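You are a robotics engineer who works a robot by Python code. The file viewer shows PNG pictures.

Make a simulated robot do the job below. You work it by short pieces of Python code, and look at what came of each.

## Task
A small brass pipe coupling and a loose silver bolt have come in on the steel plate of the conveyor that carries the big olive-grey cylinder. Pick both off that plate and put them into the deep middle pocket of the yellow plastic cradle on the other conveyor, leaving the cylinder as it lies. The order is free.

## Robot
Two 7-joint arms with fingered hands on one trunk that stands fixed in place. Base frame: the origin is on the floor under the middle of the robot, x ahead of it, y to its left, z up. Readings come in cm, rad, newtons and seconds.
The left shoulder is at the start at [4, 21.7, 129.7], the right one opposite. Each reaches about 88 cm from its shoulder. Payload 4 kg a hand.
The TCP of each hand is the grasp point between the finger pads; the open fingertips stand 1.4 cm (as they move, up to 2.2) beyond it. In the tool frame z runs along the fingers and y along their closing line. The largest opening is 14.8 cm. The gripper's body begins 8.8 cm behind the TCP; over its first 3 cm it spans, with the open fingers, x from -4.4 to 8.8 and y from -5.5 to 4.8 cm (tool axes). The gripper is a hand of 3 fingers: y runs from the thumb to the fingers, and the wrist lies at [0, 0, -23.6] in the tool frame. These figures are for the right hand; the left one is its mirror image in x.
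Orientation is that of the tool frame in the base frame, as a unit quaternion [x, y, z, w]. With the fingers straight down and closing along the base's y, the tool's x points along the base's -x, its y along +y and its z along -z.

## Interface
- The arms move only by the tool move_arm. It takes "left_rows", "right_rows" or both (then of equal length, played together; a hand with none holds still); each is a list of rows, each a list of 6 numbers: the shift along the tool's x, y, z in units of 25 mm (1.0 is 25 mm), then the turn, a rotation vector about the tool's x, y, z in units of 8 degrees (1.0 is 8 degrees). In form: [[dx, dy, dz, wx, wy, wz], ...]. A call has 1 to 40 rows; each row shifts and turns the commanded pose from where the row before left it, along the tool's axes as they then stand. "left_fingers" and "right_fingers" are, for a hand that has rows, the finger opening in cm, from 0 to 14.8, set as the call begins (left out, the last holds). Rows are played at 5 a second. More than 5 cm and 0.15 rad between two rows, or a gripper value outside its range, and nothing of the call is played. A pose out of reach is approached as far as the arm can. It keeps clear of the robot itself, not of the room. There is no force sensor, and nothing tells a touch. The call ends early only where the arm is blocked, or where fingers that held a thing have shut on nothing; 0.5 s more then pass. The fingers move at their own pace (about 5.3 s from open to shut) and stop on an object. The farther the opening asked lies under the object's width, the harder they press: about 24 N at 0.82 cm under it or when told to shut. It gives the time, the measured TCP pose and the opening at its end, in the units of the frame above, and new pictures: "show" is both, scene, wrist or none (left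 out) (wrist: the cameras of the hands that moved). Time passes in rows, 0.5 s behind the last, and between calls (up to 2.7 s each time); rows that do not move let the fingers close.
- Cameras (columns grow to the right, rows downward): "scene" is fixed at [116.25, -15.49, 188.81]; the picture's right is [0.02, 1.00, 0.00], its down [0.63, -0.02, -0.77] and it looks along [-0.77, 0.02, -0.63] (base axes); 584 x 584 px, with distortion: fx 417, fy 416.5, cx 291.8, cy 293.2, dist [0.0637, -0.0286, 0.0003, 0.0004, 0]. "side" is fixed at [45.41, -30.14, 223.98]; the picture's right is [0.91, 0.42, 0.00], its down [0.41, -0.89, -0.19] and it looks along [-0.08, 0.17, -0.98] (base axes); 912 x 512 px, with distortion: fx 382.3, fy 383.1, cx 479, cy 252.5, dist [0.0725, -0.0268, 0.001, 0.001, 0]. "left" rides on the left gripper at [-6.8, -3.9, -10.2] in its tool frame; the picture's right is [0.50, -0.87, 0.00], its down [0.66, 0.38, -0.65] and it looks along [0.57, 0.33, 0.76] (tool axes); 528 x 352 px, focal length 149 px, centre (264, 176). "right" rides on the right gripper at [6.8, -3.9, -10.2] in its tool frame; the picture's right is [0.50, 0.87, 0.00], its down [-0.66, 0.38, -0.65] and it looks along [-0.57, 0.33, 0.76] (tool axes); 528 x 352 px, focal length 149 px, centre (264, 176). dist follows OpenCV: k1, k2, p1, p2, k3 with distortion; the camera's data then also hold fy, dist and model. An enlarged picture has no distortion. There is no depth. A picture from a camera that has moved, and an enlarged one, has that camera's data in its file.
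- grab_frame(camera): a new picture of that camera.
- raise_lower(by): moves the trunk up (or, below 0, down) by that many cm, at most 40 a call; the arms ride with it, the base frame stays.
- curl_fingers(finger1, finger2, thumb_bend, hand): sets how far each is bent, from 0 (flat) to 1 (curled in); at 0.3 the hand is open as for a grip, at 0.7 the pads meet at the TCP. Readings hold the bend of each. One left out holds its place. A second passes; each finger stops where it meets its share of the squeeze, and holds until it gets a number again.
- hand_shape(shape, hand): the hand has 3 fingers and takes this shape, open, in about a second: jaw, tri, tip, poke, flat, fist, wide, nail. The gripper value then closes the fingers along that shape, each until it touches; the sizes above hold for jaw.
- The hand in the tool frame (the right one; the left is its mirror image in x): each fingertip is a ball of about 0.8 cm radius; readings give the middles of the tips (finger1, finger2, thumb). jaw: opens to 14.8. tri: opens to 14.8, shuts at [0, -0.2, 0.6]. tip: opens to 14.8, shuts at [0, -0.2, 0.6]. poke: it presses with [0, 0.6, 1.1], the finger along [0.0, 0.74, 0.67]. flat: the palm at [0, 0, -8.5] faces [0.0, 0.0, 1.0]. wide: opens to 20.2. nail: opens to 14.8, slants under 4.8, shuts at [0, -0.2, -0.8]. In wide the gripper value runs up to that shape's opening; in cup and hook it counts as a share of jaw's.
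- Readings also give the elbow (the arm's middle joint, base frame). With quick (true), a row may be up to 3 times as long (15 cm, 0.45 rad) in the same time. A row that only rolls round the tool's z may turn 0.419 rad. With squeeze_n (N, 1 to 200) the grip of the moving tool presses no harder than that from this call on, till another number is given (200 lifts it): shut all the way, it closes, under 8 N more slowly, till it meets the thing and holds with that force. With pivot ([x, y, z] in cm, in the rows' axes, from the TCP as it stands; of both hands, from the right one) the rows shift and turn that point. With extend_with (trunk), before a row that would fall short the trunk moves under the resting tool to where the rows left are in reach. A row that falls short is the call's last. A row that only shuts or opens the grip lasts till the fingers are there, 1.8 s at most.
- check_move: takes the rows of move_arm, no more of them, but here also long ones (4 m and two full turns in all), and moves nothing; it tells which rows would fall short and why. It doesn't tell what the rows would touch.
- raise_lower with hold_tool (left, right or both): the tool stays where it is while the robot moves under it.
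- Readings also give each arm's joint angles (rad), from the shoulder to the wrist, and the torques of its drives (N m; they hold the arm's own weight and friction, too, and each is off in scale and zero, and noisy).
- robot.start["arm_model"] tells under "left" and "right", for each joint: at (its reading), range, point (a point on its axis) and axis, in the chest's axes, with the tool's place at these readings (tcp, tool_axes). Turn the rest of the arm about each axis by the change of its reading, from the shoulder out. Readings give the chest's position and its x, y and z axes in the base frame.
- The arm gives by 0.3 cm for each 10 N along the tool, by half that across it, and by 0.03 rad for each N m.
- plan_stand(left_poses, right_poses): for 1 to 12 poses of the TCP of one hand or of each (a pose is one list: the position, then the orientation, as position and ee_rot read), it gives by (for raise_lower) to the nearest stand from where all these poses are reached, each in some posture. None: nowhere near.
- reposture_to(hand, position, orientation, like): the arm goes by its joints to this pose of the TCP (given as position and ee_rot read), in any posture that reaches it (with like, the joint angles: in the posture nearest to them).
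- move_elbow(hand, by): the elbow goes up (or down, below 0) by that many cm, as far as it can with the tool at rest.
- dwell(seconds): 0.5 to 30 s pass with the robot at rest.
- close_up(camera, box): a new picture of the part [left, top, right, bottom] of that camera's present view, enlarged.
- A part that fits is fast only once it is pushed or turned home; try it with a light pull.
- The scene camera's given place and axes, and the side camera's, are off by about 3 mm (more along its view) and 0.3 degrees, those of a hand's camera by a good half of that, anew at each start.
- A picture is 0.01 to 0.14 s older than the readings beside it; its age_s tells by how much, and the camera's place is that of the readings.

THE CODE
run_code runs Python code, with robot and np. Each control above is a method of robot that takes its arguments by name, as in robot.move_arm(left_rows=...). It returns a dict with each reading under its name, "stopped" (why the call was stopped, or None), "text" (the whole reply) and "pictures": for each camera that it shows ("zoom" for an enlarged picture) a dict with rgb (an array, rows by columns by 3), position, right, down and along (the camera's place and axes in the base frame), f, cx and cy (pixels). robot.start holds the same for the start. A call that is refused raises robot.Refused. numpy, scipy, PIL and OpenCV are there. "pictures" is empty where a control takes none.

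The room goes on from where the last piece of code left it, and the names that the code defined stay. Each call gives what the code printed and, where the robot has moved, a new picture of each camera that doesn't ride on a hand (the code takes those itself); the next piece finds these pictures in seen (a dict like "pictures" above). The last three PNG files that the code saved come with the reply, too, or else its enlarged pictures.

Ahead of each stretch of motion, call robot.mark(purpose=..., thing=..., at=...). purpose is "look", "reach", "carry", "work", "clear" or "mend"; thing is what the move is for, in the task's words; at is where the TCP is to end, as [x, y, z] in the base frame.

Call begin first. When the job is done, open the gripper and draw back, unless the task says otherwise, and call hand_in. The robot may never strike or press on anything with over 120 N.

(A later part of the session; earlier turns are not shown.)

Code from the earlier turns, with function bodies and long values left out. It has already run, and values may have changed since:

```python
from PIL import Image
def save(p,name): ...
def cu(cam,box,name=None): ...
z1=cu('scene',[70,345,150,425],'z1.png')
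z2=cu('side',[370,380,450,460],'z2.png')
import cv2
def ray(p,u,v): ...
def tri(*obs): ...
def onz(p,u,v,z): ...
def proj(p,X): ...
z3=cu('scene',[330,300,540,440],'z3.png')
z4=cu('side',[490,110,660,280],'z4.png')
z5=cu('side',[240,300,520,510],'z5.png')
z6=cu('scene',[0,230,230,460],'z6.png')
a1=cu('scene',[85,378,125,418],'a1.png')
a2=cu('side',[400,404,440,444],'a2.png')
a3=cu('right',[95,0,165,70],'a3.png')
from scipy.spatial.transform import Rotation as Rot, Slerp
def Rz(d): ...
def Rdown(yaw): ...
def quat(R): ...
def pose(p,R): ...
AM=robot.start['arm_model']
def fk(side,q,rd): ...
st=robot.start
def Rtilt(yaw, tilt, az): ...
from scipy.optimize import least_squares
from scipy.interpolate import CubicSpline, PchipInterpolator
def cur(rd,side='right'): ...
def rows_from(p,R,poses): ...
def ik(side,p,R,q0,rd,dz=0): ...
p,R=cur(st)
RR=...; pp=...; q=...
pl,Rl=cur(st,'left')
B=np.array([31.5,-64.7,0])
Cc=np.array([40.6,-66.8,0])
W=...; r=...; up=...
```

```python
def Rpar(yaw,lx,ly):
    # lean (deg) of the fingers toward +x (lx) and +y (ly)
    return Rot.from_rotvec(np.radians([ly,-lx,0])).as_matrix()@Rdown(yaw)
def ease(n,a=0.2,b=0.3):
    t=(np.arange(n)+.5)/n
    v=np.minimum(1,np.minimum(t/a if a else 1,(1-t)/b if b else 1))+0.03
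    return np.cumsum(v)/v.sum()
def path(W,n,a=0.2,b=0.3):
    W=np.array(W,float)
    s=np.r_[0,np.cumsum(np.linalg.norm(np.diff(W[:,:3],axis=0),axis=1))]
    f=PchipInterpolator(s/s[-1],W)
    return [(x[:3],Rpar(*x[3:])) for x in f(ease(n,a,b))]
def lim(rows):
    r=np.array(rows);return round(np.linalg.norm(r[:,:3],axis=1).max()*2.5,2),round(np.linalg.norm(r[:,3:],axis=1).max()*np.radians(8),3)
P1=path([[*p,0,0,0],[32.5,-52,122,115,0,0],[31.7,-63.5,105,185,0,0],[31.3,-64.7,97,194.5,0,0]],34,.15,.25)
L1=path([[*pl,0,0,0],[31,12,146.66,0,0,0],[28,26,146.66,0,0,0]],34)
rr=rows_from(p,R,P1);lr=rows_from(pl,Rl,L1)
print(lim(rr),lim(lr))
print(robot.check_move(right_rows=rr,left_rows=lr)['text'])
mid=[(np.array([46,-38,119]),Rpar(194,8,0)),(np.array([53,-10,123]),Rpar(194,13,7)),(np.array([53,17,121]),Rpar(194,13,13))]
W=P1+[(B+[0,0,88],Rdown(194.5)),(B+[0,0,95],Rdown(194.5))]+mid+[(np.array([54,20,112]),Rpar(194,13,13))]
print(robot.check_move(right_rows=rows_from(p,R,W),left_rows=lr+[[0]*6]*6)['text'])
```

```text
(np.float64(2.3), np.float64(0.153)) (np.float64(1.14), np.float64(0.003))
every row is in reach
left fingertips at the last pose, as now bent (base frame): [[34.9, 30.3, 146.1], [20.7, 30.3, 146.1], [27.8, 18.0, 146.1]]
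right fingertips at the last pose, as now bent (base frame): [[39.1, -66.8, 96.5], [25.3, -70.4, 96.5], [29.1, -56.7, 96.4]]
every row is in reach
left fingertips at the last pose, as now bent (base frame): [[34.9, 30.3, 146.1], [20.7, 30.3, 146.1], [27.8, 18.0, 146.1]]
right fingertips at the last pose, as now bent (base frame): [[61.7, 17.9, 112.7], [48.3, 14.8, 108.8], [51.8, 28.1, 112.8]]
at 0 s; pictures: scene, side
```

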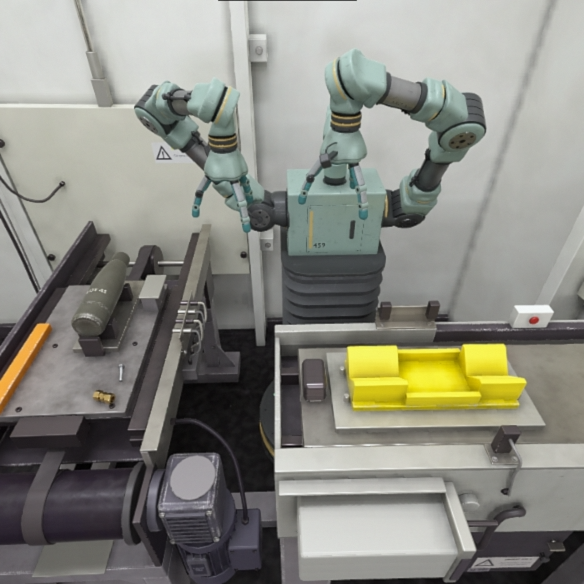

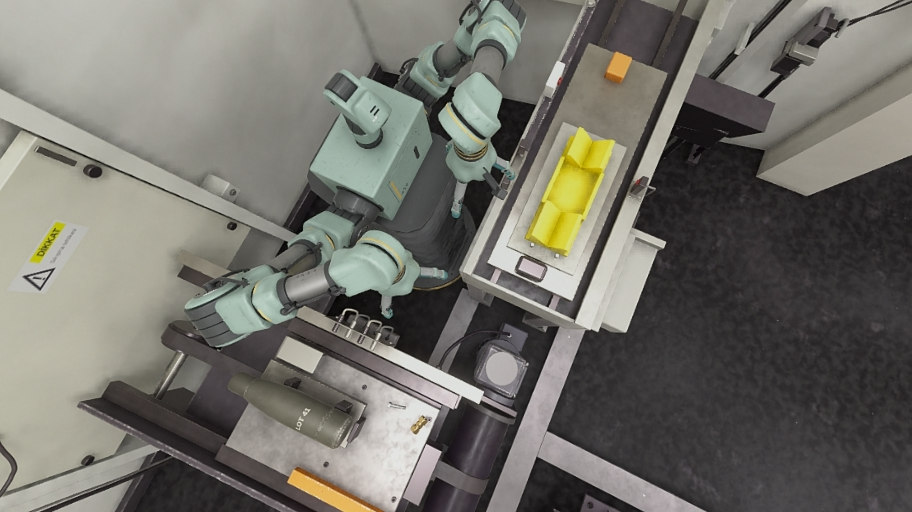

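```python
robot.mark(purpose='reach',thing='silver bolt',at=[31.3,-64.7,88.5])
r=robot.hand_shape(shape='nail',hand='right')
p,R=cur(r);pl,Rl=cur(r,'left')
P1=path([[*p,0,0,0],[32.5,-52,122,115,0,0],[31.7,-63.5,105,183,0,0],[31.3,-64.7,97,194.5,0,0]],37,.15,.25)
L1=path([[*pl,0,0,0],[31,12,146.66,0,0,0],[28,26,146.66,0,0,0]],37)
rr=rows_from(p,R,P1);lr=rows_from(pl,Rl,L1);print(lim(rr))
r=robot.move_arm(right_rows=rr,left_rows=lr,right_fingers=2.2,show='wrist')
print(r['text'])
h1=r['pictures']['right'];save(h1,'h1.png')
```

```text
(np.float64(2.12), np.float64(0.134))
time_s: 9.7
left_position: [28.01, 26.23, 146.66]
left_ee_rot: [0.0, 1.0, 0.001, -0.001]
left_finger_gap: 14.79
left_shape: jaw
left_bend: [0.3, 0.3, 0.3]
left_fingertips: [[-7.05, 4.11, 0.57], [7.1, 4.06, 0.54], [0.04, -8.16, 0.58]]
left_joint angles: [2.868, 0.78, -1.957, 1.709, -1.74, 2.697, -1.74]
left_joint torques: [9.55, -4.49, 1.98, -5.58, -0.18, -0.07, 0.12]
left_elbow: [12.82, 45.43, 156.32]
right_position: [31.19, -64.7, 97.08]
right_ee_rot: [0.992, 0.128, 0.0, 0.001]
right_finger_gap: 2.17
right_shape: nail
right_bend: [0.7, 0.7, 0.57]
right_fingertips: [[1.61, 0.96, -0.76], [-1.55, 1.04, -0.83], [-0.01, -1.96, -0.76]]
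right_joint angles: [0.208, 1.667, -0.635, 1.508, -1.827, 1.358, -2.339]
right_joint torques: [6.19, 18.02, 6.46, -0.97, 0.01, 0.1, 0.02]
right_elbow: [6.23, -58.23, 131.9]
left joints allow a turn about the tool's z of: [1.222, -4.712]
right joints allow a turn about the tool's z of: [5.236, -0.698]
trunk travel left (down, up): [-46.6, 3.9]
chest position: [0.29, -0.06, 129.6]
chest axes: [[1.0, 0.0, -0.0023], [0.0, 1.0, 0.0011], [0.0023, -0.0011, 1.0]]
at 10 s; pictures: scene, side, h1.png
```

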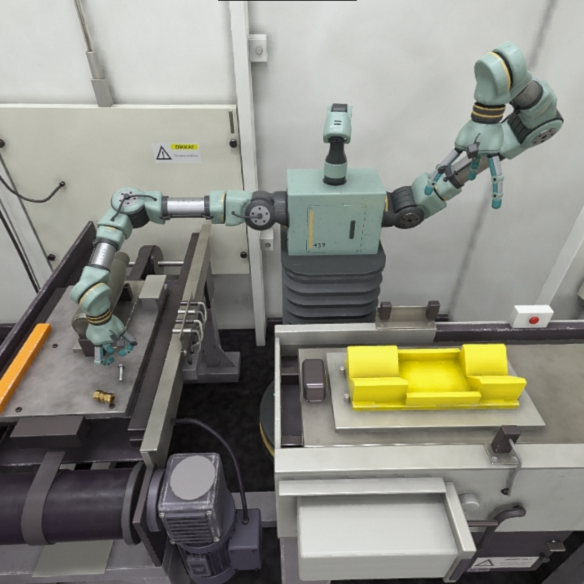

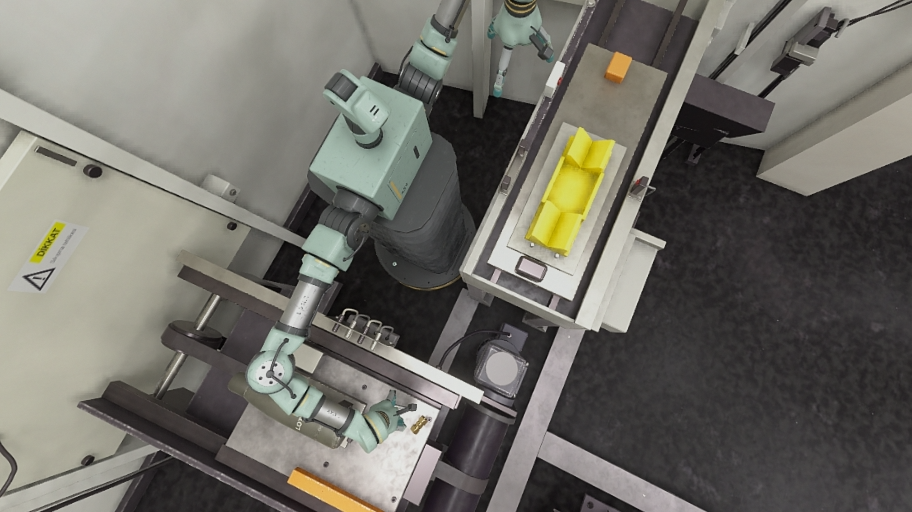

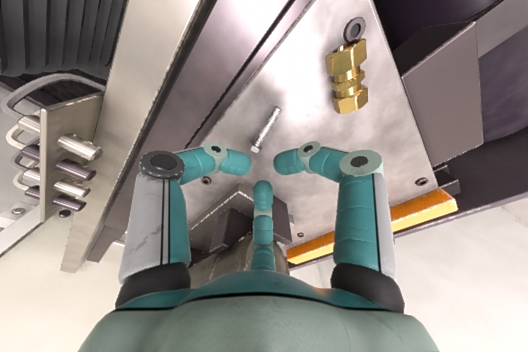

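```python
b1=cu('right',[225,95,305,165],'b1.png')
b2=cu('right',[300,10,400,120],'b2.png')
b3=cu('scene',[70,315,160,415],'b3.png')
```

```text
{'position': array([ 36.76, -59.13, 107.28]), 'right': array([ 0.7027, -0.7115,  0.0023]), 'down': array([-0.5388, -0.5299,  0.655 ]), 'along': array([-0.4648, -0.4614, -0.7557]), 'f': 748.0, 'cx': 259.0, 'cy': 407.3, 'age_s': 0.077} (352, 528, 3)
{'position': array([ 36.76, -59.13, 107.28]), 'right': array([ 0.7027, -0.7115,  0.0023]), 'down': array([-0.5388, -0.5299,  0.655 ]), 'along': array([-0.4648, -0.4614, -0.7557]), 'f': 476.0, 'cx': -11.2, 'cy': 531.2, 'age_s': 0.077} (352, 528, 3)
{'position': array([116.25, -15.49, 188.81]), 'right': array([0.0245, 0.9997, 0.    ]), 'down': array([ 0.6347, -0.0156, -0.7726]), 'along': array([-0.7724,  0.019 , -0.6349]), 'f': 2456.1, 'cx': 1319.6, 'cy': -126.8, 'age_s': 0.103} (584, 584, 3)
at 10 s; pictures: b1.png, b2.png, b3.png
```

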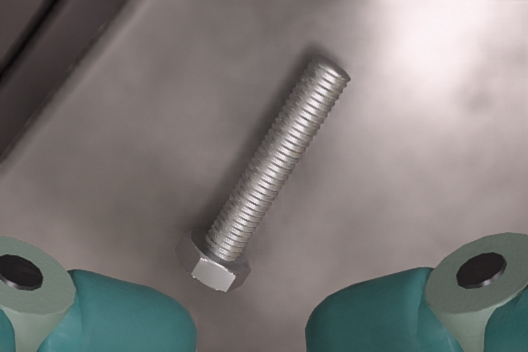

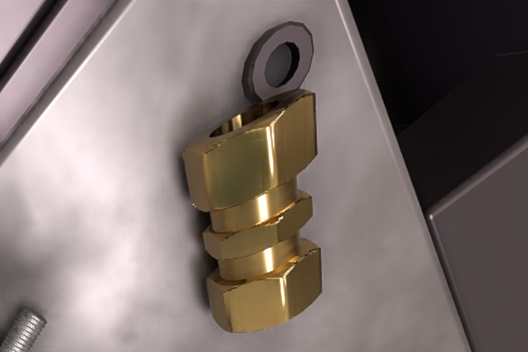

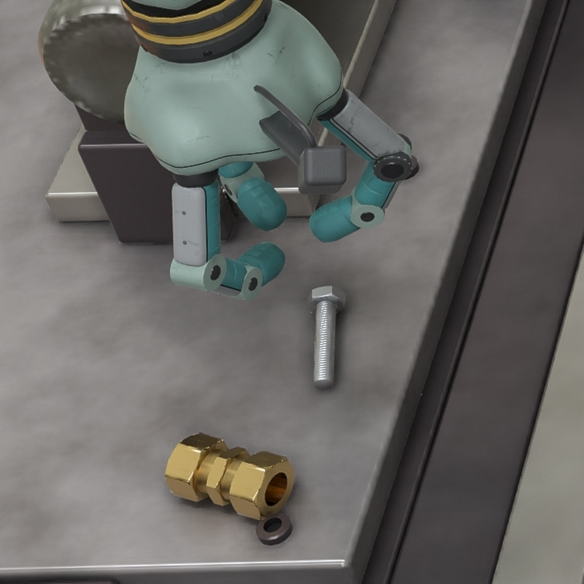

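```python
print('screw',tri((a1,388,399),(a2,578,202),(b2,282,65)),tri((a1,388,399),(b2,282,65)),tri((a2,578,202),(b2,282,65)),tri((a3,326,317),(b2,282,65)))
print('bolt tip',tri((z1,367,262),(z2,430,181),(b1,333,69)),tri((z1,367,262),(b1,333,69)),tri((a3,333,158),(b1,333,69)))
print('bolt head',tri((z1,373,154),(z2,324,161),(b1,213,260)),tri((z1,373,154),(b1,213,260)),tri((a3,305,27),(b1,213,260)))
print('coup mid',tri((a1,277,277),(a2,443,271),(b2,259,228)))
print('screw2',tri((z6,335,288),(z5,413,217),(h1,206,180.5)))
print('screw3',tri((z6,50,450),(z5,489,488),(h1,421.5,181.5)))
def tips(rd):
    p,R=cur(rd);return np.array([p+R@np.array(t) for t in rd['right_fingertips']])
def overlay(pic,pts,rad,name):
    im=np.ascontiguousarray(pic['rgb']).astype('uint8').copy()
    for X in pts:
        u,v=proj(pic,X);z=(X-pic['position'])@pic['along']
        cv2.circle(im,(int(round(u)),int(round(v))),max(1,int(round(rad*pic['f']/z))),(255,0,0),1)
    Image.fromarray(im).save(name)
T=tips(r);print(T)
overlay(b3,T,0.8,'o1.png')
b4=cu('right',[200,120,330,220])
overlay(b4,T,0.8,'o2.png')
for z in (88.2,88.5,88.8): print(onz(b1,333,69,z),onz(b1,213,260,z+.3),onz(b1,315,57,z),onz(b1,351,80,z))
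```

```text
screw (array([ 43.13, -64.07,  89.01]), [0.28, 0.37, 0.12]) (array([ 43.27, -64.21,  89.03]), [0.1, 0.1]) (array([ 42.89, -63.69,  90.01]), [0.15, 0.15]) (array([ 42.58, -63.46,  91.4 ]), [0.17, 0.17])
bolt tip (array([ 34.24, -64.24,  88.62]), [0.33, 0.39, 0.18]) (array([ 34.07, -64.54,  88.35]), [0.15, 0.15]) (array([ 34.4 , -63.68,  90.86]), [0.01, 0.01])
bolt head (array([ 29.03, -65.31,  89.52]), [0.33, 0.32, 0.32]) (array([ 28.15, -66.02,  88.23]), [0.15, 0.15]) (array([ 29.41, -64.91,  91.19]), [0.09, 0.09])
coup mid (array([ 40.78, -66.79,  89.82]), [0.23, 0.42, 0.21])
screw2 (array([ 18.88, -63.97,  89.27]), [0.63, 0.4, 0.41])
screw3 (array([ 43.14, -89.13,  89.22]), [0.42, 0.5, 0.29])
[[ 32.99075723 -65.21836853  97.84149029]
 [ 29.95454677 -66.09773746  97.9124574 ]
 [ 30.68261053 -62.80523159  97.83611414]]
{'position': array([ 36.76, -59.13, 107.28]), 'right': array([ 0.7027, -0.7115,  0.0023]), 'down': array([-0.5388, -0.5299,  0.655 ]), 'along': array([-0.4648, -0.4614, -0.7557]), 'f': 523.6, 'cx': 260.5, 'cy': 197.1, 'age_s': 0.077} (352, 528, 3)
[ 34.01 -64.43  88.2 ] [ 28.23 -65.78  88.5 ] [ 33.89 -63.92  88.2 ] [ 34.15 -64.94  88.2 ]
[ 34.05 -64.35  88.5 ] [ 28.37 -65.67  88.8 ] [ 33.93 -63.84  88.5 ] [ 34.19 -64.84  88.5 ]
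[ 34.1  -64.26  88.8 ] [ 28.5  -65.57  89.1 ] [ 33.98 -63.77  88.8 ] [ 34.23 -64.75  88.8 ]
at 10 s; pictures: o1.png, o2.png
```

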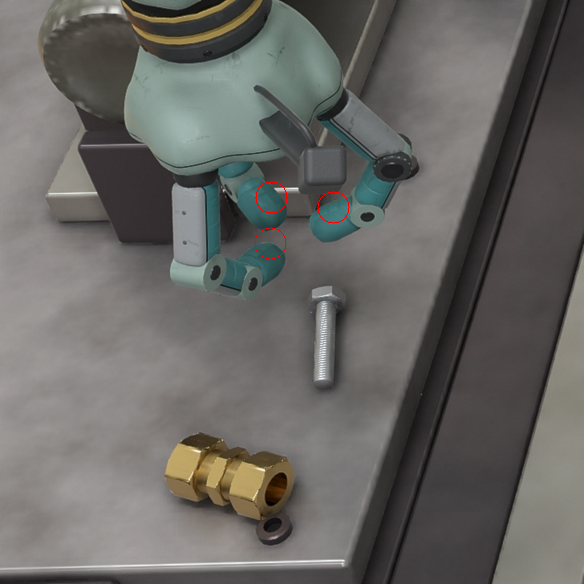

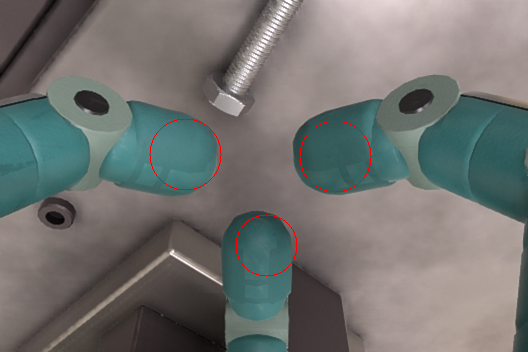

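```python
c1=cu('scene',[92,335,132,375],'c1.png')
c2=cu('right',[390,150,460,210],'c2.png')
c3=cu('scene',[415,165,515,225],'c3.png')
def tipsL(rd):
    p,R=cur(rd,'left');return np.array([p+R@np.array(t) for t in rd['left_fingertips']])
print([proj(c1,x).round(1) for x in T]);print([proj(c3,x).round(1) for x in tipsL(r)])
print([proj(z4,x).round(1) for x in tipsL(st)],[proj(z4,x).round(1) for x in tips(st)],[proj(z5,x).round(1) for x in tips(st)])
```

```text
{'position': array([116.25, -15.49, 188.81]), 'right': array([0.0245, 0.9997, 0.    ]), 'down': array([ 0.6347, -0.0156, -0.7726]), 'along': array([-0.7724,  0.019 , -0.6349]), 'f': 6123.2, 'cx': 2902.0, 'cy': -606.1, 'age_s': 0.103} (584, 584, 3)
{'position': array([ 36.76, -59.13, 107.28]), 'right': array([ 0.7027, -0.7115,  0.0023]), 'down': array([-0.5388, -0.5299,  0.655 ]), 'along': array([-0.4648, -0.4614, -0.7557]), 'f': 872.7, 'cx': -680.5, 'cy': 152.5, 'age_s': 0.077} (352, 528, 3)
{'position': array([116.25, -15.49, 188.81]), 'right': array([0.0245, 0.9997, 0.    ]), 'down': array([ 0.6347, -0.0156, -0.7726]), 'along': array([-0.7724,  0.019 , -0.6349]), 'f': 2497.7, 'cx': -730.3, 'cy': 873.6, 'age_s': 0.103} (584, 584, 3)
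[array([285.6, 314.7]), array([286.7, 200. ]), array([441.9, 226.3])]
[array([476.5, 343.9]), array([337.4, 178.8]), array([ 86.6, 261.2])]
[array([262.2, 201.3]), array([ 80.9, 123.9]), array([ 97.4, 313.3])] [array([-117.1,  420.2]), array([ 59.2, 500.2]), array([-108.6,  618.1])] [array([ 463.7, -124.9]), array([609.5, -58.8]), array([470.6,  38.8])]
at 10 s; pictures: c1.png, c2.png, c3.png
```

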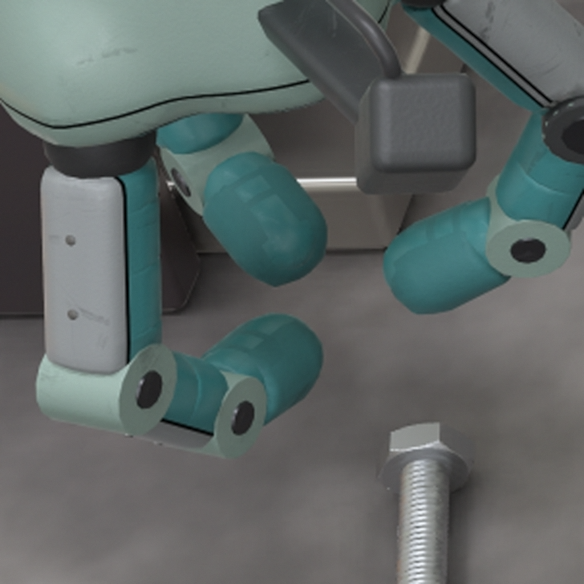

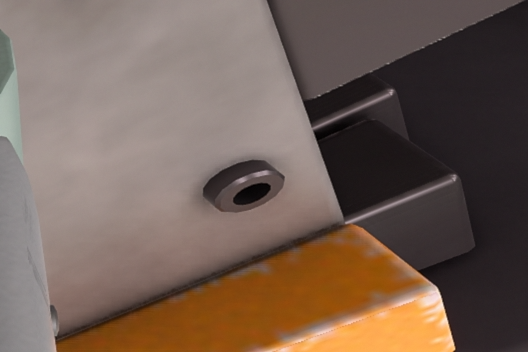

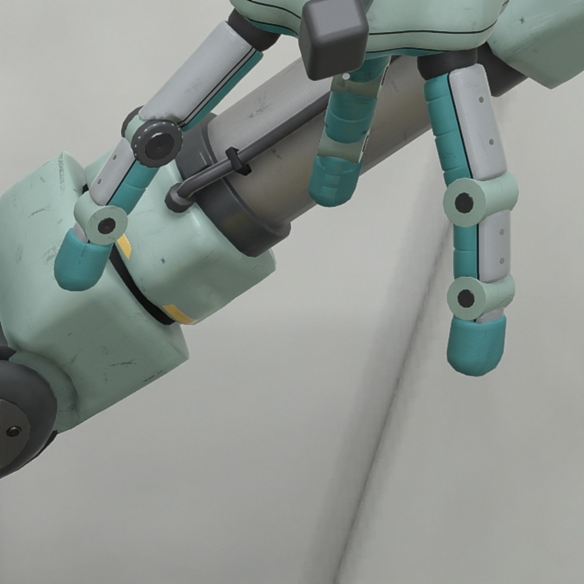

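```python
c4=cu('side',[470,20,580,105],'c4.png');print([proj(c4,x).round(1) for x in tipsL(r)])
c5=cu('scene',[5,300,145,440],'c5.png')
l1=robot.grab_frame(camera='left')['pictures']['left'];save(l1,'l1.png')
```

```text
{'position': array([ 45.41, -30.14, 223.98]), 'right': array([0.9094, 0.4159, 0.    ]), 'down': array([ 0.4083, -0.893 , -0.1892]), 'along': array([-0.0787,  0.1721, -0.9819]), 'f': 2392.6, 'cx': 172.6, 'cy': 1422.7, 'age_s': 0.083} (514, 912, 3)
[array([602. , 236.1]), array([249.5,  95.3]), array([288.9, 439. ])]
{'position': array([116.25, -15.49, 188.81]), 'right': array([0.0245, 0.9997, 0.    ]), 'down': array([ 0.6347, -0.0156, -0.7726]), 'along': array([-0.7724,  0.019 , -0.6349]), 'f': 1759.9, 'cx': 1189.6, 'cy': -28.0, 'age_s': 0.103} (584, 584, 3)
at 10 s; pictures: c4.png, c5.png, l1.png
```

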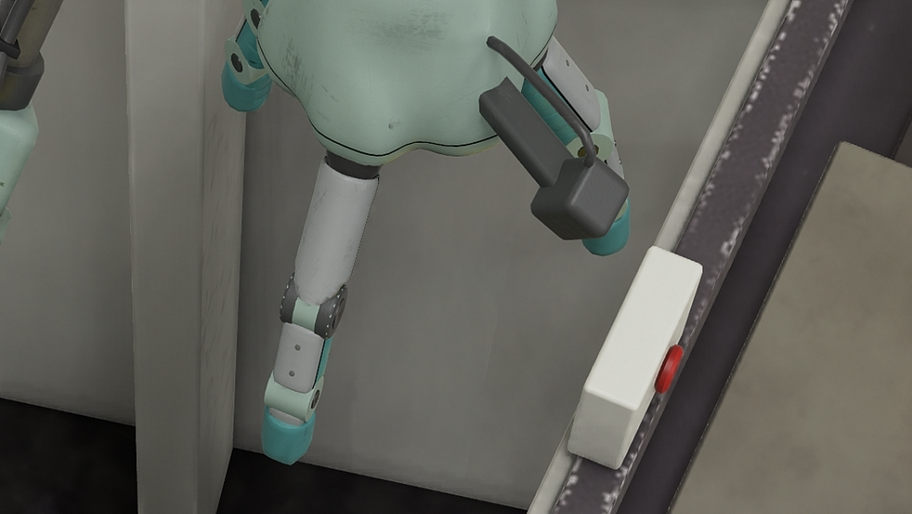

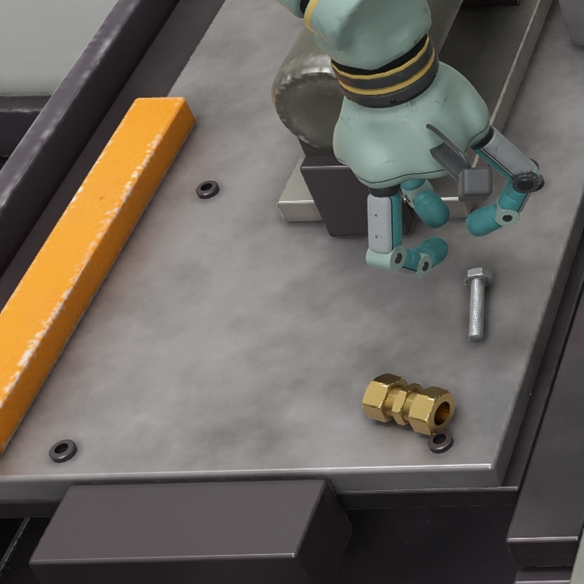

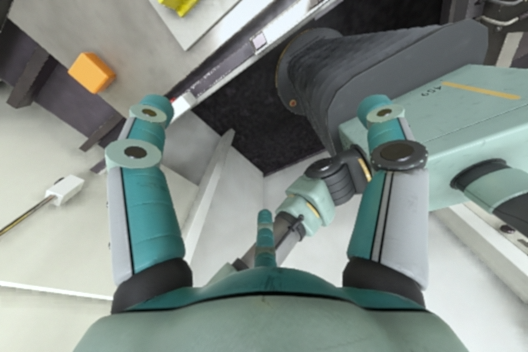

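```python
TL=tipsL(r)
known=[(0,c1,277,360,T[0]),(0,c1,281,238,T[1]),(0,c1,430,267,T[2]),(0,c3,474,350,TL[0]),(0,c3,331,185,TL[1]),(0,c3,79,267,TL[2]),
(1,c4,606,231,TL[0]),(1,c4,245,89,TL[1]),(1,c4,286,438,TL[2]),(2,b4,184,158,T[2]),(2,b4,331,158,T[0]),(2,b4,260,245,T[1]),(1,z5,470,37,tips(st)[2])]
unk={'s1':[(0,a1,388,399),(1,a2,578,202),(2,b2,282,65),(2,a3,326,317)],
's2':[(0,z6,335,288),(1,z2,155,47),(2,b4,55,217)],
's3':[(0,c5,62,449),(1,z5,489,488),(2,c2,252,193)],
's4':[(0,c5,206,187),(1,z5,323,403)],
'btip':[(0,z1,367,262),(1,z2,430,181),(2,b1,333,69),(2,a3,333,158)],
'bhead':[(0,z1,373,156),(1,z2,324,161),(2,b1,213,260),(2,a3,305,27)],
'cmid':[(0,a1,277,277),(1,a2,443,271),(2,b2,259,222),(2,a3,273,250)],
'cend':[(0,a1,396,309),(1,a2,520,186),(2,a3,319,293),(2,b2,243,119)],
'w1':[(0,z3,214,369),(1,z4,490,331)],'w2':[(0,z3,421,364),(1,z4,546,192)],'w3':[(0,z3,362,232),(1,z4,418,140)],
'v1':[(0,z3,219,333),(1,z4,481,316)],'v2':[(0,z3,189,225),(1,z4,374,271)],'v3':[(0,z3,546,324),(1,z4,576,94)],'v4':[(0,z3,487,218),(1,z4,471,52)],
'dot':[(0,z3,310,273),(1,z4,413,193)],'vb':[(0,z3,381,308),(1,z4,476,176)]}
def corr(pic,c):
    A=np.array([pic['right'],pic['down'],pic['along']]).T
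    A2=A@Rot.from_rotvec(np.radians(c[3:])).as_matrix()
    q=dict(pic);q['position']=pic['position']+A@c[:3];q['right'],q['down'],q['along']=A2.T
    return q
def bundle():
    global CC,PT
    names=list(unk)
    x0=np.r_[np.zeros(18),np.concatenate([tri(*[o[1:] for o in unk[n]])[0] for n in names])]
    sg=np.r_[[.3,.3,.5,.3,.3,.3]*2,[.17,.17,.25,.17,.17,.17]]
    def e(c,pic,u,v,X):
        q=corr(pic,c);z=(X-q['position'])@q['along'];return (proj(q,X)-[u,v])*z/q['f']
    def f(x):
        C=x[:18].reshape(3,6);P=x[18:].reshape(-1,3);o=[x[:18]/sg]
        for k,pic,u,v,X in known:o.append(e(C[k],pic,u,v,X)/.12)
        for n,X in zip(names,P):
            for k,pic,u,v in unk[n]:o.append(e(C[k],pic,u,v,X)/(.3 if pic is a3 else .1))
        return np.concatenate(o)
    s=least_squares(f,x0,loss='soft_l1')
    CC=s.x[:18].reshape(3,6);PT=dict(zip(names,s.x[18:].reshape(-1,3)))
    print(CC.round(2),np.sqrt(np.mean(s.fun**2)))
    for n in names:print(n,PT[n].round(2))
bundle()
sc=lambda p:corr(p,CC[0]);sd=lambda p:corr(p,CC[1]);hc=lambda p:corr(p,CC[2])
print('plate corner',tri((sc(z1),397,487),(sd(z2),647,198)))
```

```text
[[ 0.13 -0.11  0.24  0.21  0.03  0.25]
 [ 0.23 -0.15 -0.14 -0.21 -0.11  0.02]
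 [ 0.12 -0.03  0.03  0.02  0.02  0.09]] 0.4921445917220449
s1 [ 42.99 -63.94  90.03]
s2 [ 19.01 -63.97  90.01]
s3 [ 43.03 -88.89  90.06]
s4 [ 19.16 -88.85  90.25]
btip [ 34.45 -63.93  90.11]
bhead [ 29.32 -65.07  90.69]
cmid [ 40.75 -66.49  90.96]
cend [ 41.54 -63.98  90.9 ]
w1 [ 61.16  10.5  114.68]
w2 [ 60.96  26.37 114.38]
w3 [ 47.27  26.33 114.37]
v1 [ 59.5   10.81 116.86]
v2 [ 48.48  10.81 117.01]
v3 [ 59.57  35.74 117.08]
v4 [ 48.48  35.78 117.04]
dot [ 49.06  22.13 111.39]
vb [ 54.13  26.02 112.68]
plate corner (array([ 44.7 , -60.21,  89.21]), [0.09, 0.09])
at 10 s; pictures: none, as the robot has not moved
```

```python
bt=onz(hc(b1),333,69,90.1);bh=onz(hc(b1),213,260,90.4)
d=(bt-bh)[:2];print(bt,bh,np.degrees(np.arctan2(d[1],d[0])),np.linalg.norm(d))
d2=(onz(sd(z2),430,181,90.1)-onz(sd(z2),324,161,90.4))[:2];print(np.degrees(np.arctan2(d2[1],d2[0])))
yaw=180+np.degrees(np.arctan2(d[1],d[0]));Rb=Rdown(yaw)
G=np.r_[bh[:2]+2.85*d/np.linalg.norm(d),0]+0.52*Rb[:,1];print(G,yaw)
robot.mark(purpose='reach',thing='silver bolt',at=[float(G[0]),float(G[1]),89.6])
p,R=cur(r)
P=path([[*p,194.7,0,0],[G[0],G[1],93,yaw,0,0],[G[0],G[1],90.6,yaw,0,0]],8,.25,.5)
r=robot.move_arm(right_rows=rows_from(p,R,P),right_fingers=3.1)
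def rep(r):
    for k in ['time_s','stopped','right_position','right_ee_rot','right_finger_gap','right_bend','right_fingertips','right_joint angles','right_joint torques','right_elbow','chest position']:print(k,r[k])
rep(r)
e1=cu('right',[200,120,330,220],'e1.png')
e2=cu('right',[300,0,460,120],'e2.png')
e3=cu('scene',[95,345,145,395],'e3.png')
```

```text
[ 34.39 -63.98  90.1 ] [ 29.22 -65.17  90.4 ] 12.962237151671568 5.305186141880418
13.80312449408139
[ 32.11401721 -65.03746931   0.        ] 192.96223715167156
time_s 11.8
stopped None
right_position [32.23, -65.08, 90.68]
right_ee_rot [0.994, 0.113, -0.001, -0.001]
right_finger_gap 3.02
right_bend [0.67, 0.67, 0.54]
right_fingertips [[1.95, 1.23, -0.79], [-2.05, 1.27, -0.81], [0.08, -2.38, -0.81]]
right_joint angles [0.199, 1.491, -0.604, 1.379, -1.96, 1.367, -2.344]
right_joint torques [7.0, 17.61, 6.34, -0.74, -0.1, 0.11, 0.03]
right_elbow [7.29, -57.85, 125.67]
chest position [0.31, -0.07, 129.6]
{'position': array([ 37.8 , -59.8 , 100.75]), 'right': array([ 0.683 , -0.7305, -0.0022]), 'down': array([-0.5512, -0.5172,  0.6547]), 'along': array([-0.4794, -0.4459, -0.7558]), 'f': 523.6, 'cx': 260.5, 'cy': 197.1, 'age_s': 0.101} (352, 528, 3)
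{'position': array([ 37.8 , -59.8 , 100.75]), 'right': array([ 0.683 , -0.7305, -0.0022]), 'down': array([-0.5512, -0.5172,  0.6547]), 'along': array([-0.4794, -0.4459, -0.7558]), 'f': 436.4, 'cx': -76.3, 'cy': 516.3, 'age_s': 0.101} (352, 528, 3)
{'position': array([116.25, -15.49, 188.81]), 'right': array([0.0245, 0.9997, 0.    ]), 'down': array([ 0.6347, -0.0156, -0.7726]), 'along': array([-0.7724,  0.019 , -0.6349]), 'f': 4900.5, 'cx': 2287.3, 'cy': -601.7, 'age_s': 0.093} (584, 584, 3)
at 12 s; pictures: scene, side, e1.png, e2.png, e3.png
```

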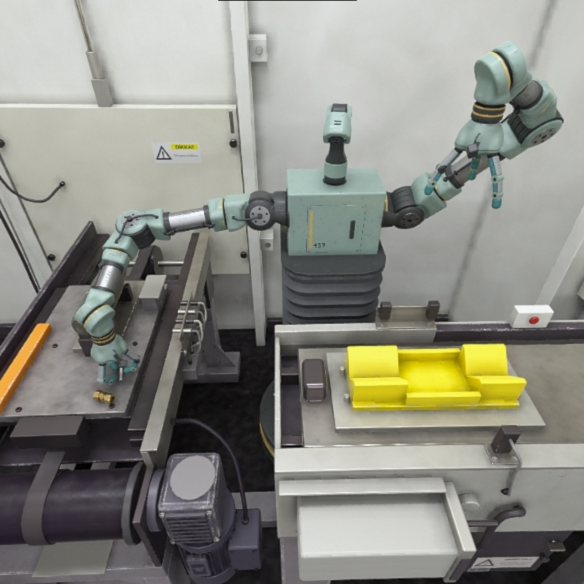

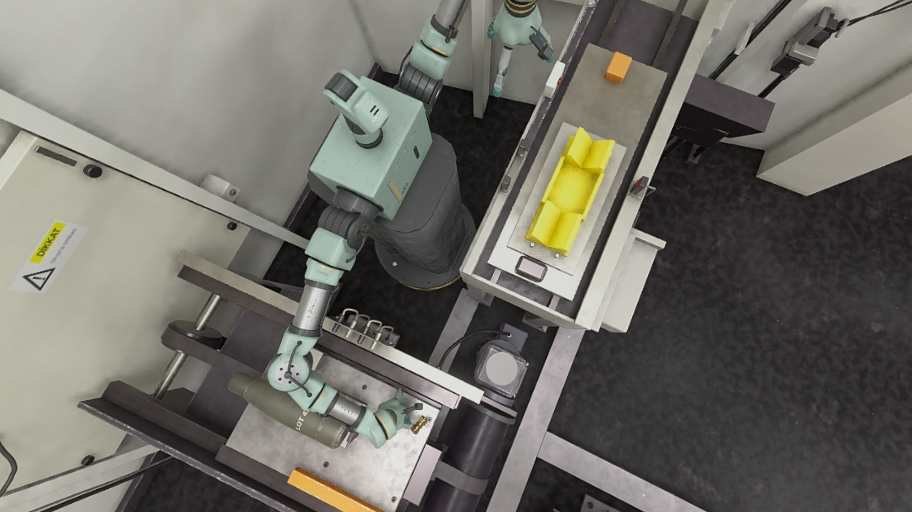

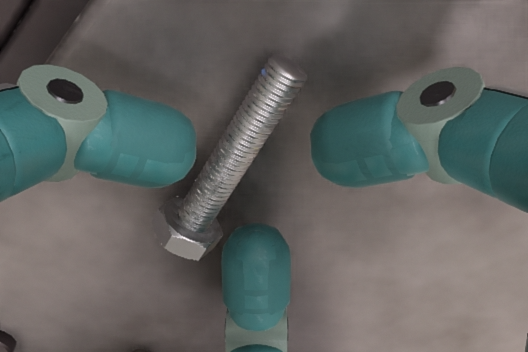

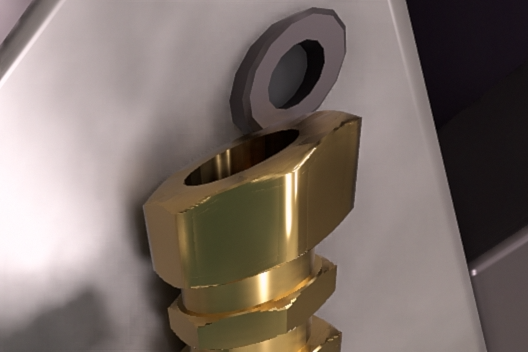

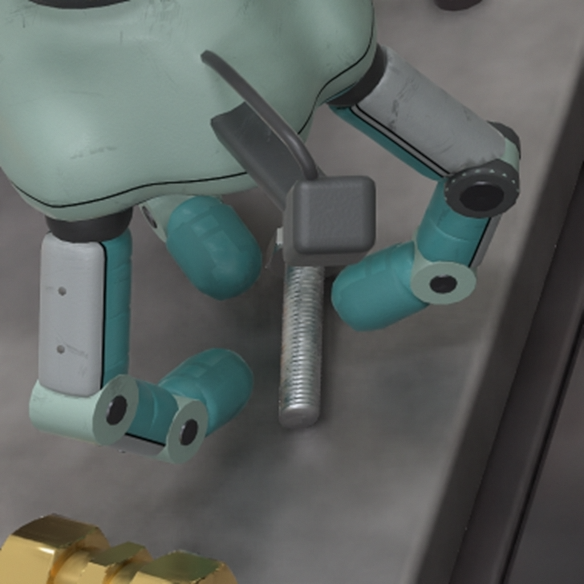

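```python
T2=tips(r)
known+=[(0,e3,216,384,T2[0]),(0,e3,225,260,T2[1]),(0,e3,368,294,T2[2]),(2,e1,157,147,T2[2]),(2,e1,350,148,T2[0]),(2,e1,256,258,T2[1])]
unk['s1'].append((2,e2,296,75));unk['btip'].append((2,e1,287,70));unk['bhead'].append((2,e1,190,228));unk['cend'].append((2,e2,240,157))
bundle()
print(tri((hc(b2),282,65),(hc(e2),296,75)),tri((hc(b1),333,69),(hc(e1),287,70)))
p,R=cur(r)
for n in ('btip','bhead'):print(n,(R.T@(PT[n]-p)).round(2))
# screw height, bolt diameter
s=PT['s1']
print('screw dia',np.linalg.norm(onz(sd(a2),548,202,s[2])-onz(sd(a2),609,202,s[2])))
print('bolt dia',np.linalg.norm(onz(hc(e1),265,62,PT['btip'][2])-onz(hc(e1),305,84,PT['btip'][2])))
im=a1['rgb'].astype('uint8').copy()
for h,c in ((0,(255,0,0)),(0.4,(0,255,0))):
    for a in np.linspace(0,6.28,40):
        u,v=proj(sc(a1),s+[.8*np.cos(a),.8*np.sin(a),-h]);cv2.circle(im,(int(u),int(v)),1,c,-1)
Image.fromarray(im[320:500,300:480]).resize((720,720)).save('o3.png')
```

```text
[[ 0.14 -0.14  0.18  0.18  0.01  0.25]
 [ 0.23 -0.19 -0.18 -0.24 -0.11  0.01]
 [ 0.18 -0.05 -0.02 -0.04 -0.04  0.08]] 0.5445363413771206
s1 [ 43.01 -64.01  89.98]
s2 [ 19.04 -64.01  90.03]
s3 [ 43.08 -88.96  90.06]
s4 [ 19.18 -88.93  90.24]
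btip [ 34.46 -63.98  90.13]
bhead [ 29.35 -65.15  90.61]
cmid [ 40.8  -66.53  90.97]
cend [ 41.57 -64.04  90.87]
w1 [ 61.18  10.49 114.67]
w2 [ 60.98  26.37 114.36]
w3 [ 47.29  26.33 114.35]
v1 [ 59.52  10.8  116.85]
v2 [ 48.5  10.8 117. ]
v3 [ 59.59  35.75 117.07]
v4 [ 48.49  35.78 117.02]
dot [ 49.07  22.12 111.37]
vb [ 54.14  26.01 112.66]
(array([ 43.  , -64.  ,  89.99]), [0.07, 0.07]) (array([ 34.51, -63.86,  90.61]), [0.0, 0.0])
btip [ 2.42 -0.57  0.55]
bhead [-2.83 -0.58  0.07]
screw dia 1.5170036255724642
bolt dia 1.0532331175955327
at 12 s; pictures: o3.png
```

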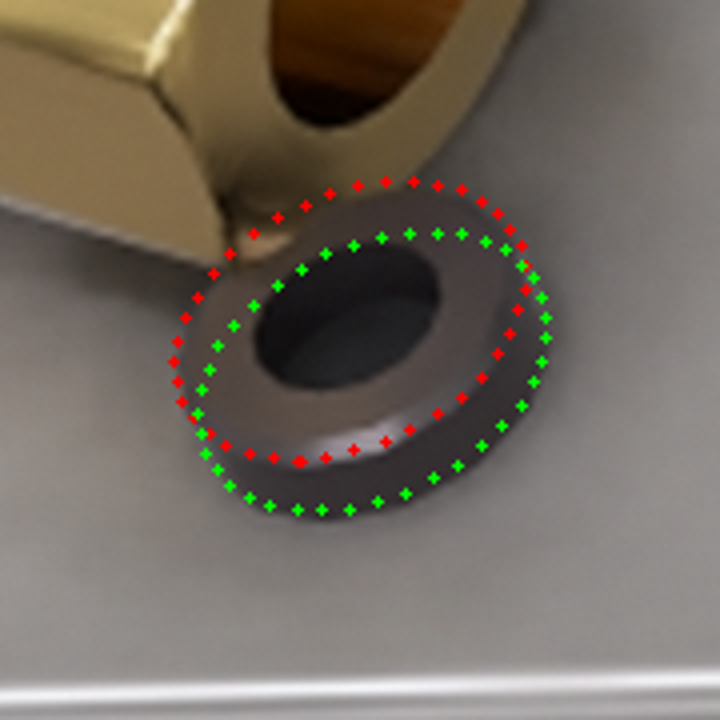

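```python
robot.mark(purpose='reach',thing='silver bolt',at=[32.15,-65.0,89.6])
r=robot.move_arm(right_rows=[[-.02,-.03,.22,0,0,0],[0,0,.14,0,0,0],[0,0,.07,0,0,0]]);rep(r)
if r['stopped'] is None and r['right_joint torques'][1]>10:
    r=robot.move_arm(right_rows=[[0]*6]*3,right_fingers=0,squeeze_n=5);rep(r)
e1b=cu('right',[200,120,330,220],'e1.png')
e3b=cu('scene',[95,345,145,395],'e3.png')
```

```text
time_s 12.8
stopped None
right_position [32.21, -64.95, 89.54]
right_ee_rot [0.994, 0.113, -0.001, -0.001]
right_finger_gap 3.02
right_bend [0.67, 0.67, 0.54]
right_fingertips [[1.95, 1.23, -0.79], [-2.05, 1.27, -0.81], [0.08, -2.38, -0.81]]
right_joint angles [0.195, 1.47, -0.609, 1.367, -1.972, 1.353, -2.34]
right_joint torques [6.78, 17.75, 6.15, -0.52, -0.12, 0.1, 0.04]
right_elbow [7.35, -57.76, 124.85]
chest position [0.31, -0.07, 129.6]
time_s 14.8
stopped None
right_position [32.23, -64.94, 89.56]
right_ee_rot [0.994, 0.113, 0.0, -0.001]
right_finger_gap 1.02
right_bend [0.74, 0.74, 0.59]
right_fingertips [[0.76, 0.63, -1.04], [-0.7, 0.51, -0.93], [0.01, -1.58, -0.87]]
right_joint angles [0.195, 1.47, -0.609, 1.367, -1.97, 1.353, -2.34]
right_joint torques [6.54, 18.37, 6.18, -0.63, -0.03, 0.1, 0.03]
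right_elbow [7.35, -57.76, 124.85]
chest position [0.31, -0.07, 129.6]
{'position': array([ 37.85, -59.74,  99.77]), 'right': array([ 0.6833, -0.7301, -0.0011]), 'down': array([-0.5523, -0.5178,  0.6535]), 'along': array([-0.4777, -0.4459, -0.757 ]), 'f': 523.6, 'cx': 260.5, 'cy': 197.1, 'age_s': 0.097} (352, 528, 3)
{'position': array([116.25, -15.49, 188.81]), 'right': array([0.0245, 0.9997, 0.    ]), 'down': array([ 0.6347, -0.0156, -0.7726]), 'along': array([-0.7724,  0.019 , -0.6349]), 'f': 4900.5, 'cx': 2287.3, 'cy': -601.7, 'age_s': 0.089} (584, 584, 3)
at 15 s; pictures: scene, side, e1.png, e3.png
```

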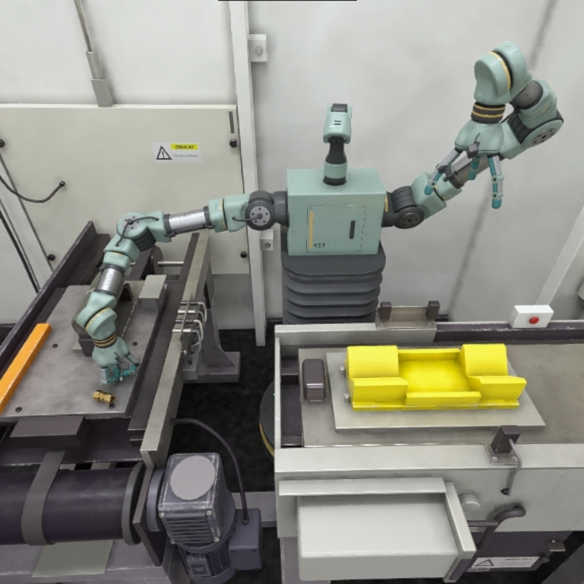

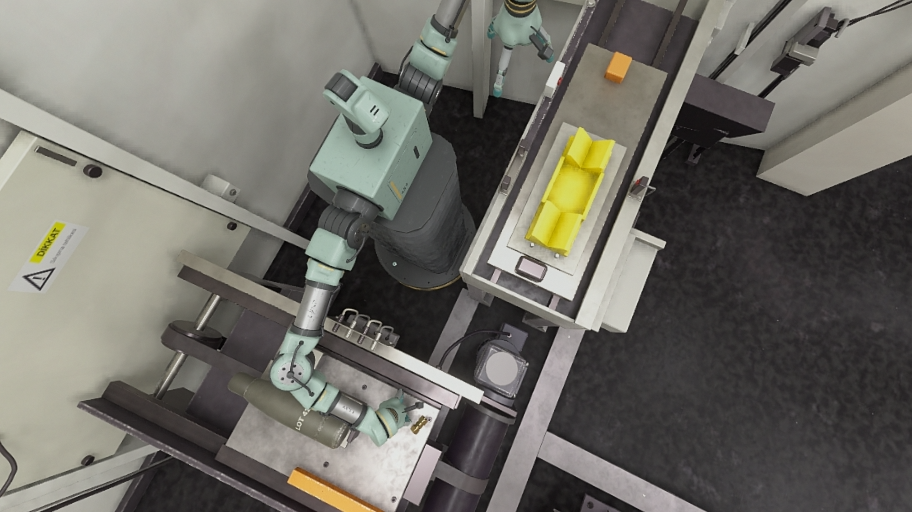

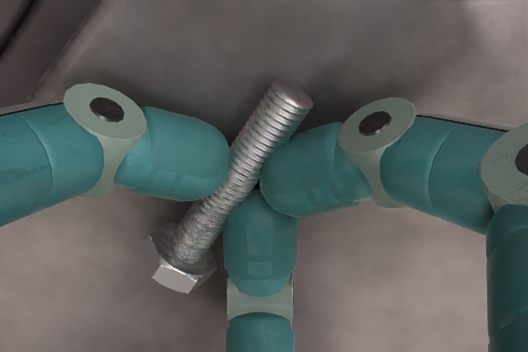

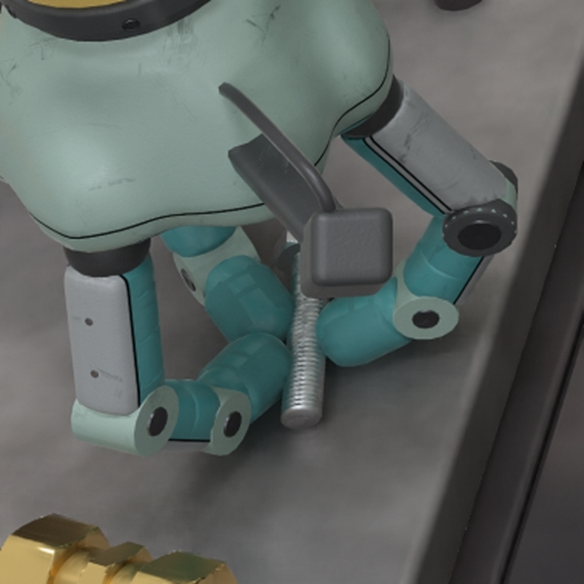

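```python
robot.mark(purpose='carry',thing='silver bolt',at=[54,22,112])
r=robot.move_arm(right_rows=[[0,0,-.2,0,0,0]]+[[0,0,-.32,0,0,0]]*4);rep(r)
e1c=cu('right',[200,120,330,220],'e1.png')
e3c=cu('scene',[95,340,145,390],'e3.png')
```

```text
time_s 16.3
stopped None
right_position [32.19, -64.94, 93.47]
right_ee_rot [0.994, 0.113, -0.001, -0.001]
right_finger_gap 0.92
right_bend [0.74, 0.75, 0.59]
right_fingertips [[0.76, 0.57, -0.88], [-0.61, 0.46, -0.8], [0.01, -1.58, -0.87]]
right_joint angles [0.202, 1.55, -0.599, 1.424, -1.927, 1.388, -2.339]
right_joint torques [6.75, 18.9, 6.89, -0.43, -0.07, 0.07, 0.01]
right_elbow [6.76, -57.95, 127.54]
chest position [0.31, -0.07, 129.6]
{'position': array([ 37.7 , -59.76, 103.52]), 'right': array([ 0.6838, -0.7298, -0.0028]), 'down': array([-0.55  , -0.5179,  0.6551]), 'along': array([-0.4796, -0.4463, -0.7555]), 'f': 523.6, 'cx': 260.5, 'cy': 197.1, 'age_s': 0.095} (352, 528, 3)
{'position': array([116.25, -15.49, 188.81]), 'right': array([0.0245, 0.9997, 0.    ]), 'down': array([ 0.6347, -0.0156, -0.7726]), 'along': array([-0.7724,  0.019 , -0.6349]), 'f': 4900.5, 'cx': 2288.3, 'cy': -543.3, 'age_s': 0.087} (584, 584, 3)
at 16 s; pictures: scene, side, e1.png, e3.png
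```

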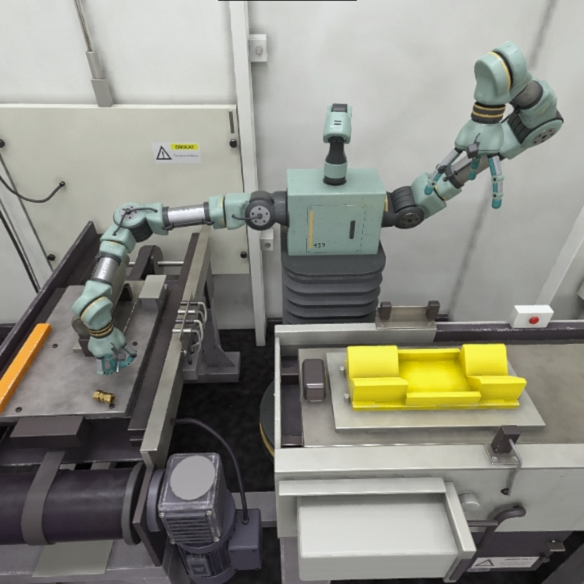

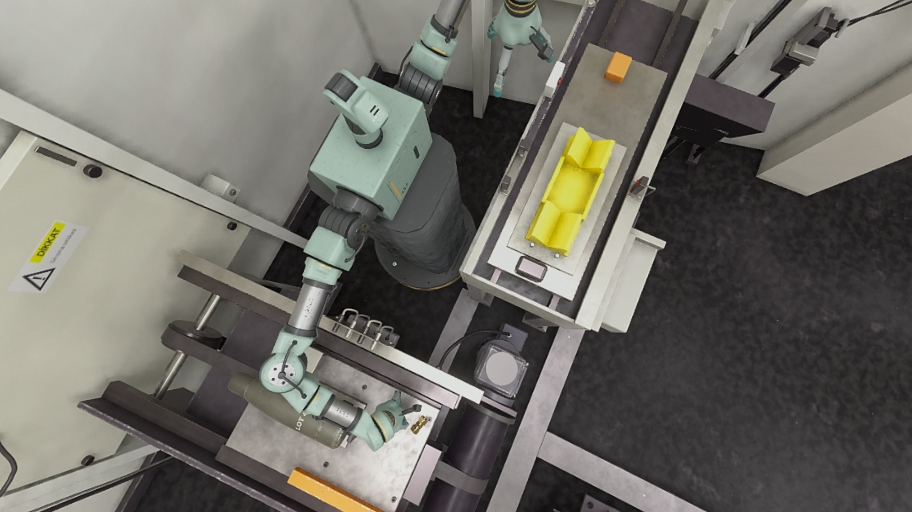

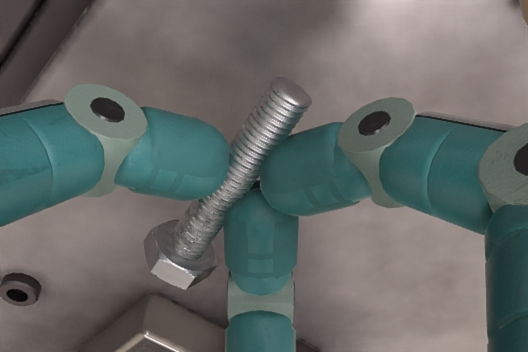

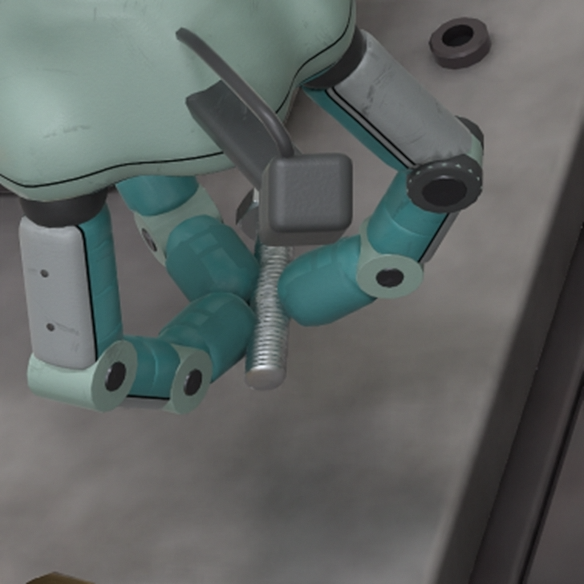

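```python
f1=cu('right',[120,110,280,320],'f1.png')
f2=cu('scene',[385,325,495,425],'f2.png')
f3=cu('side',[535,150,615,225],'f3.png')
```

```text
{'position': array([ 37.7 , -59.76, 103.52]), 'right': array([ 0.6838, -0.7298, -0.0028]), 'down': array([-0.55  , -0.5179,  0.6551]), 'along': array([-0.4796, -0.4463, -0.7555]), 'f': 249.3, 'cx': 371.3, 'cy': 110.6, 'age_s': 0.095} (352, 528, 3)
{'position': array([116.25, -15.49, 188.81]), 'right': array([0.0245, 0.9997, 0.    ]), 'down': array([ 0.6347, -0.0156, -0.7726]), 'along': array([-0.7724,  0.019 , -0.6349]), 'f': 2253.8, 'cx': -499.0, 'cy': -146.1, 'age_s': 0.087} (584, 584, 3)
{'position': array([ 45.41, -30.14, 223.98]), 'right': array([0.9094, 0.4159, 0.    ]), 'down': array([ 0.4083, -0.893 , -0.1892]), 'along': array([-0.0787,  0.1721, -0.9819]), 'f': 2637.7, 'cx': -200.5, 'cy': 701.6, 'age_s': 0.101} (514, 912, 3)
at 16 s; pictures: f1.png, f2.png, f3.png
```

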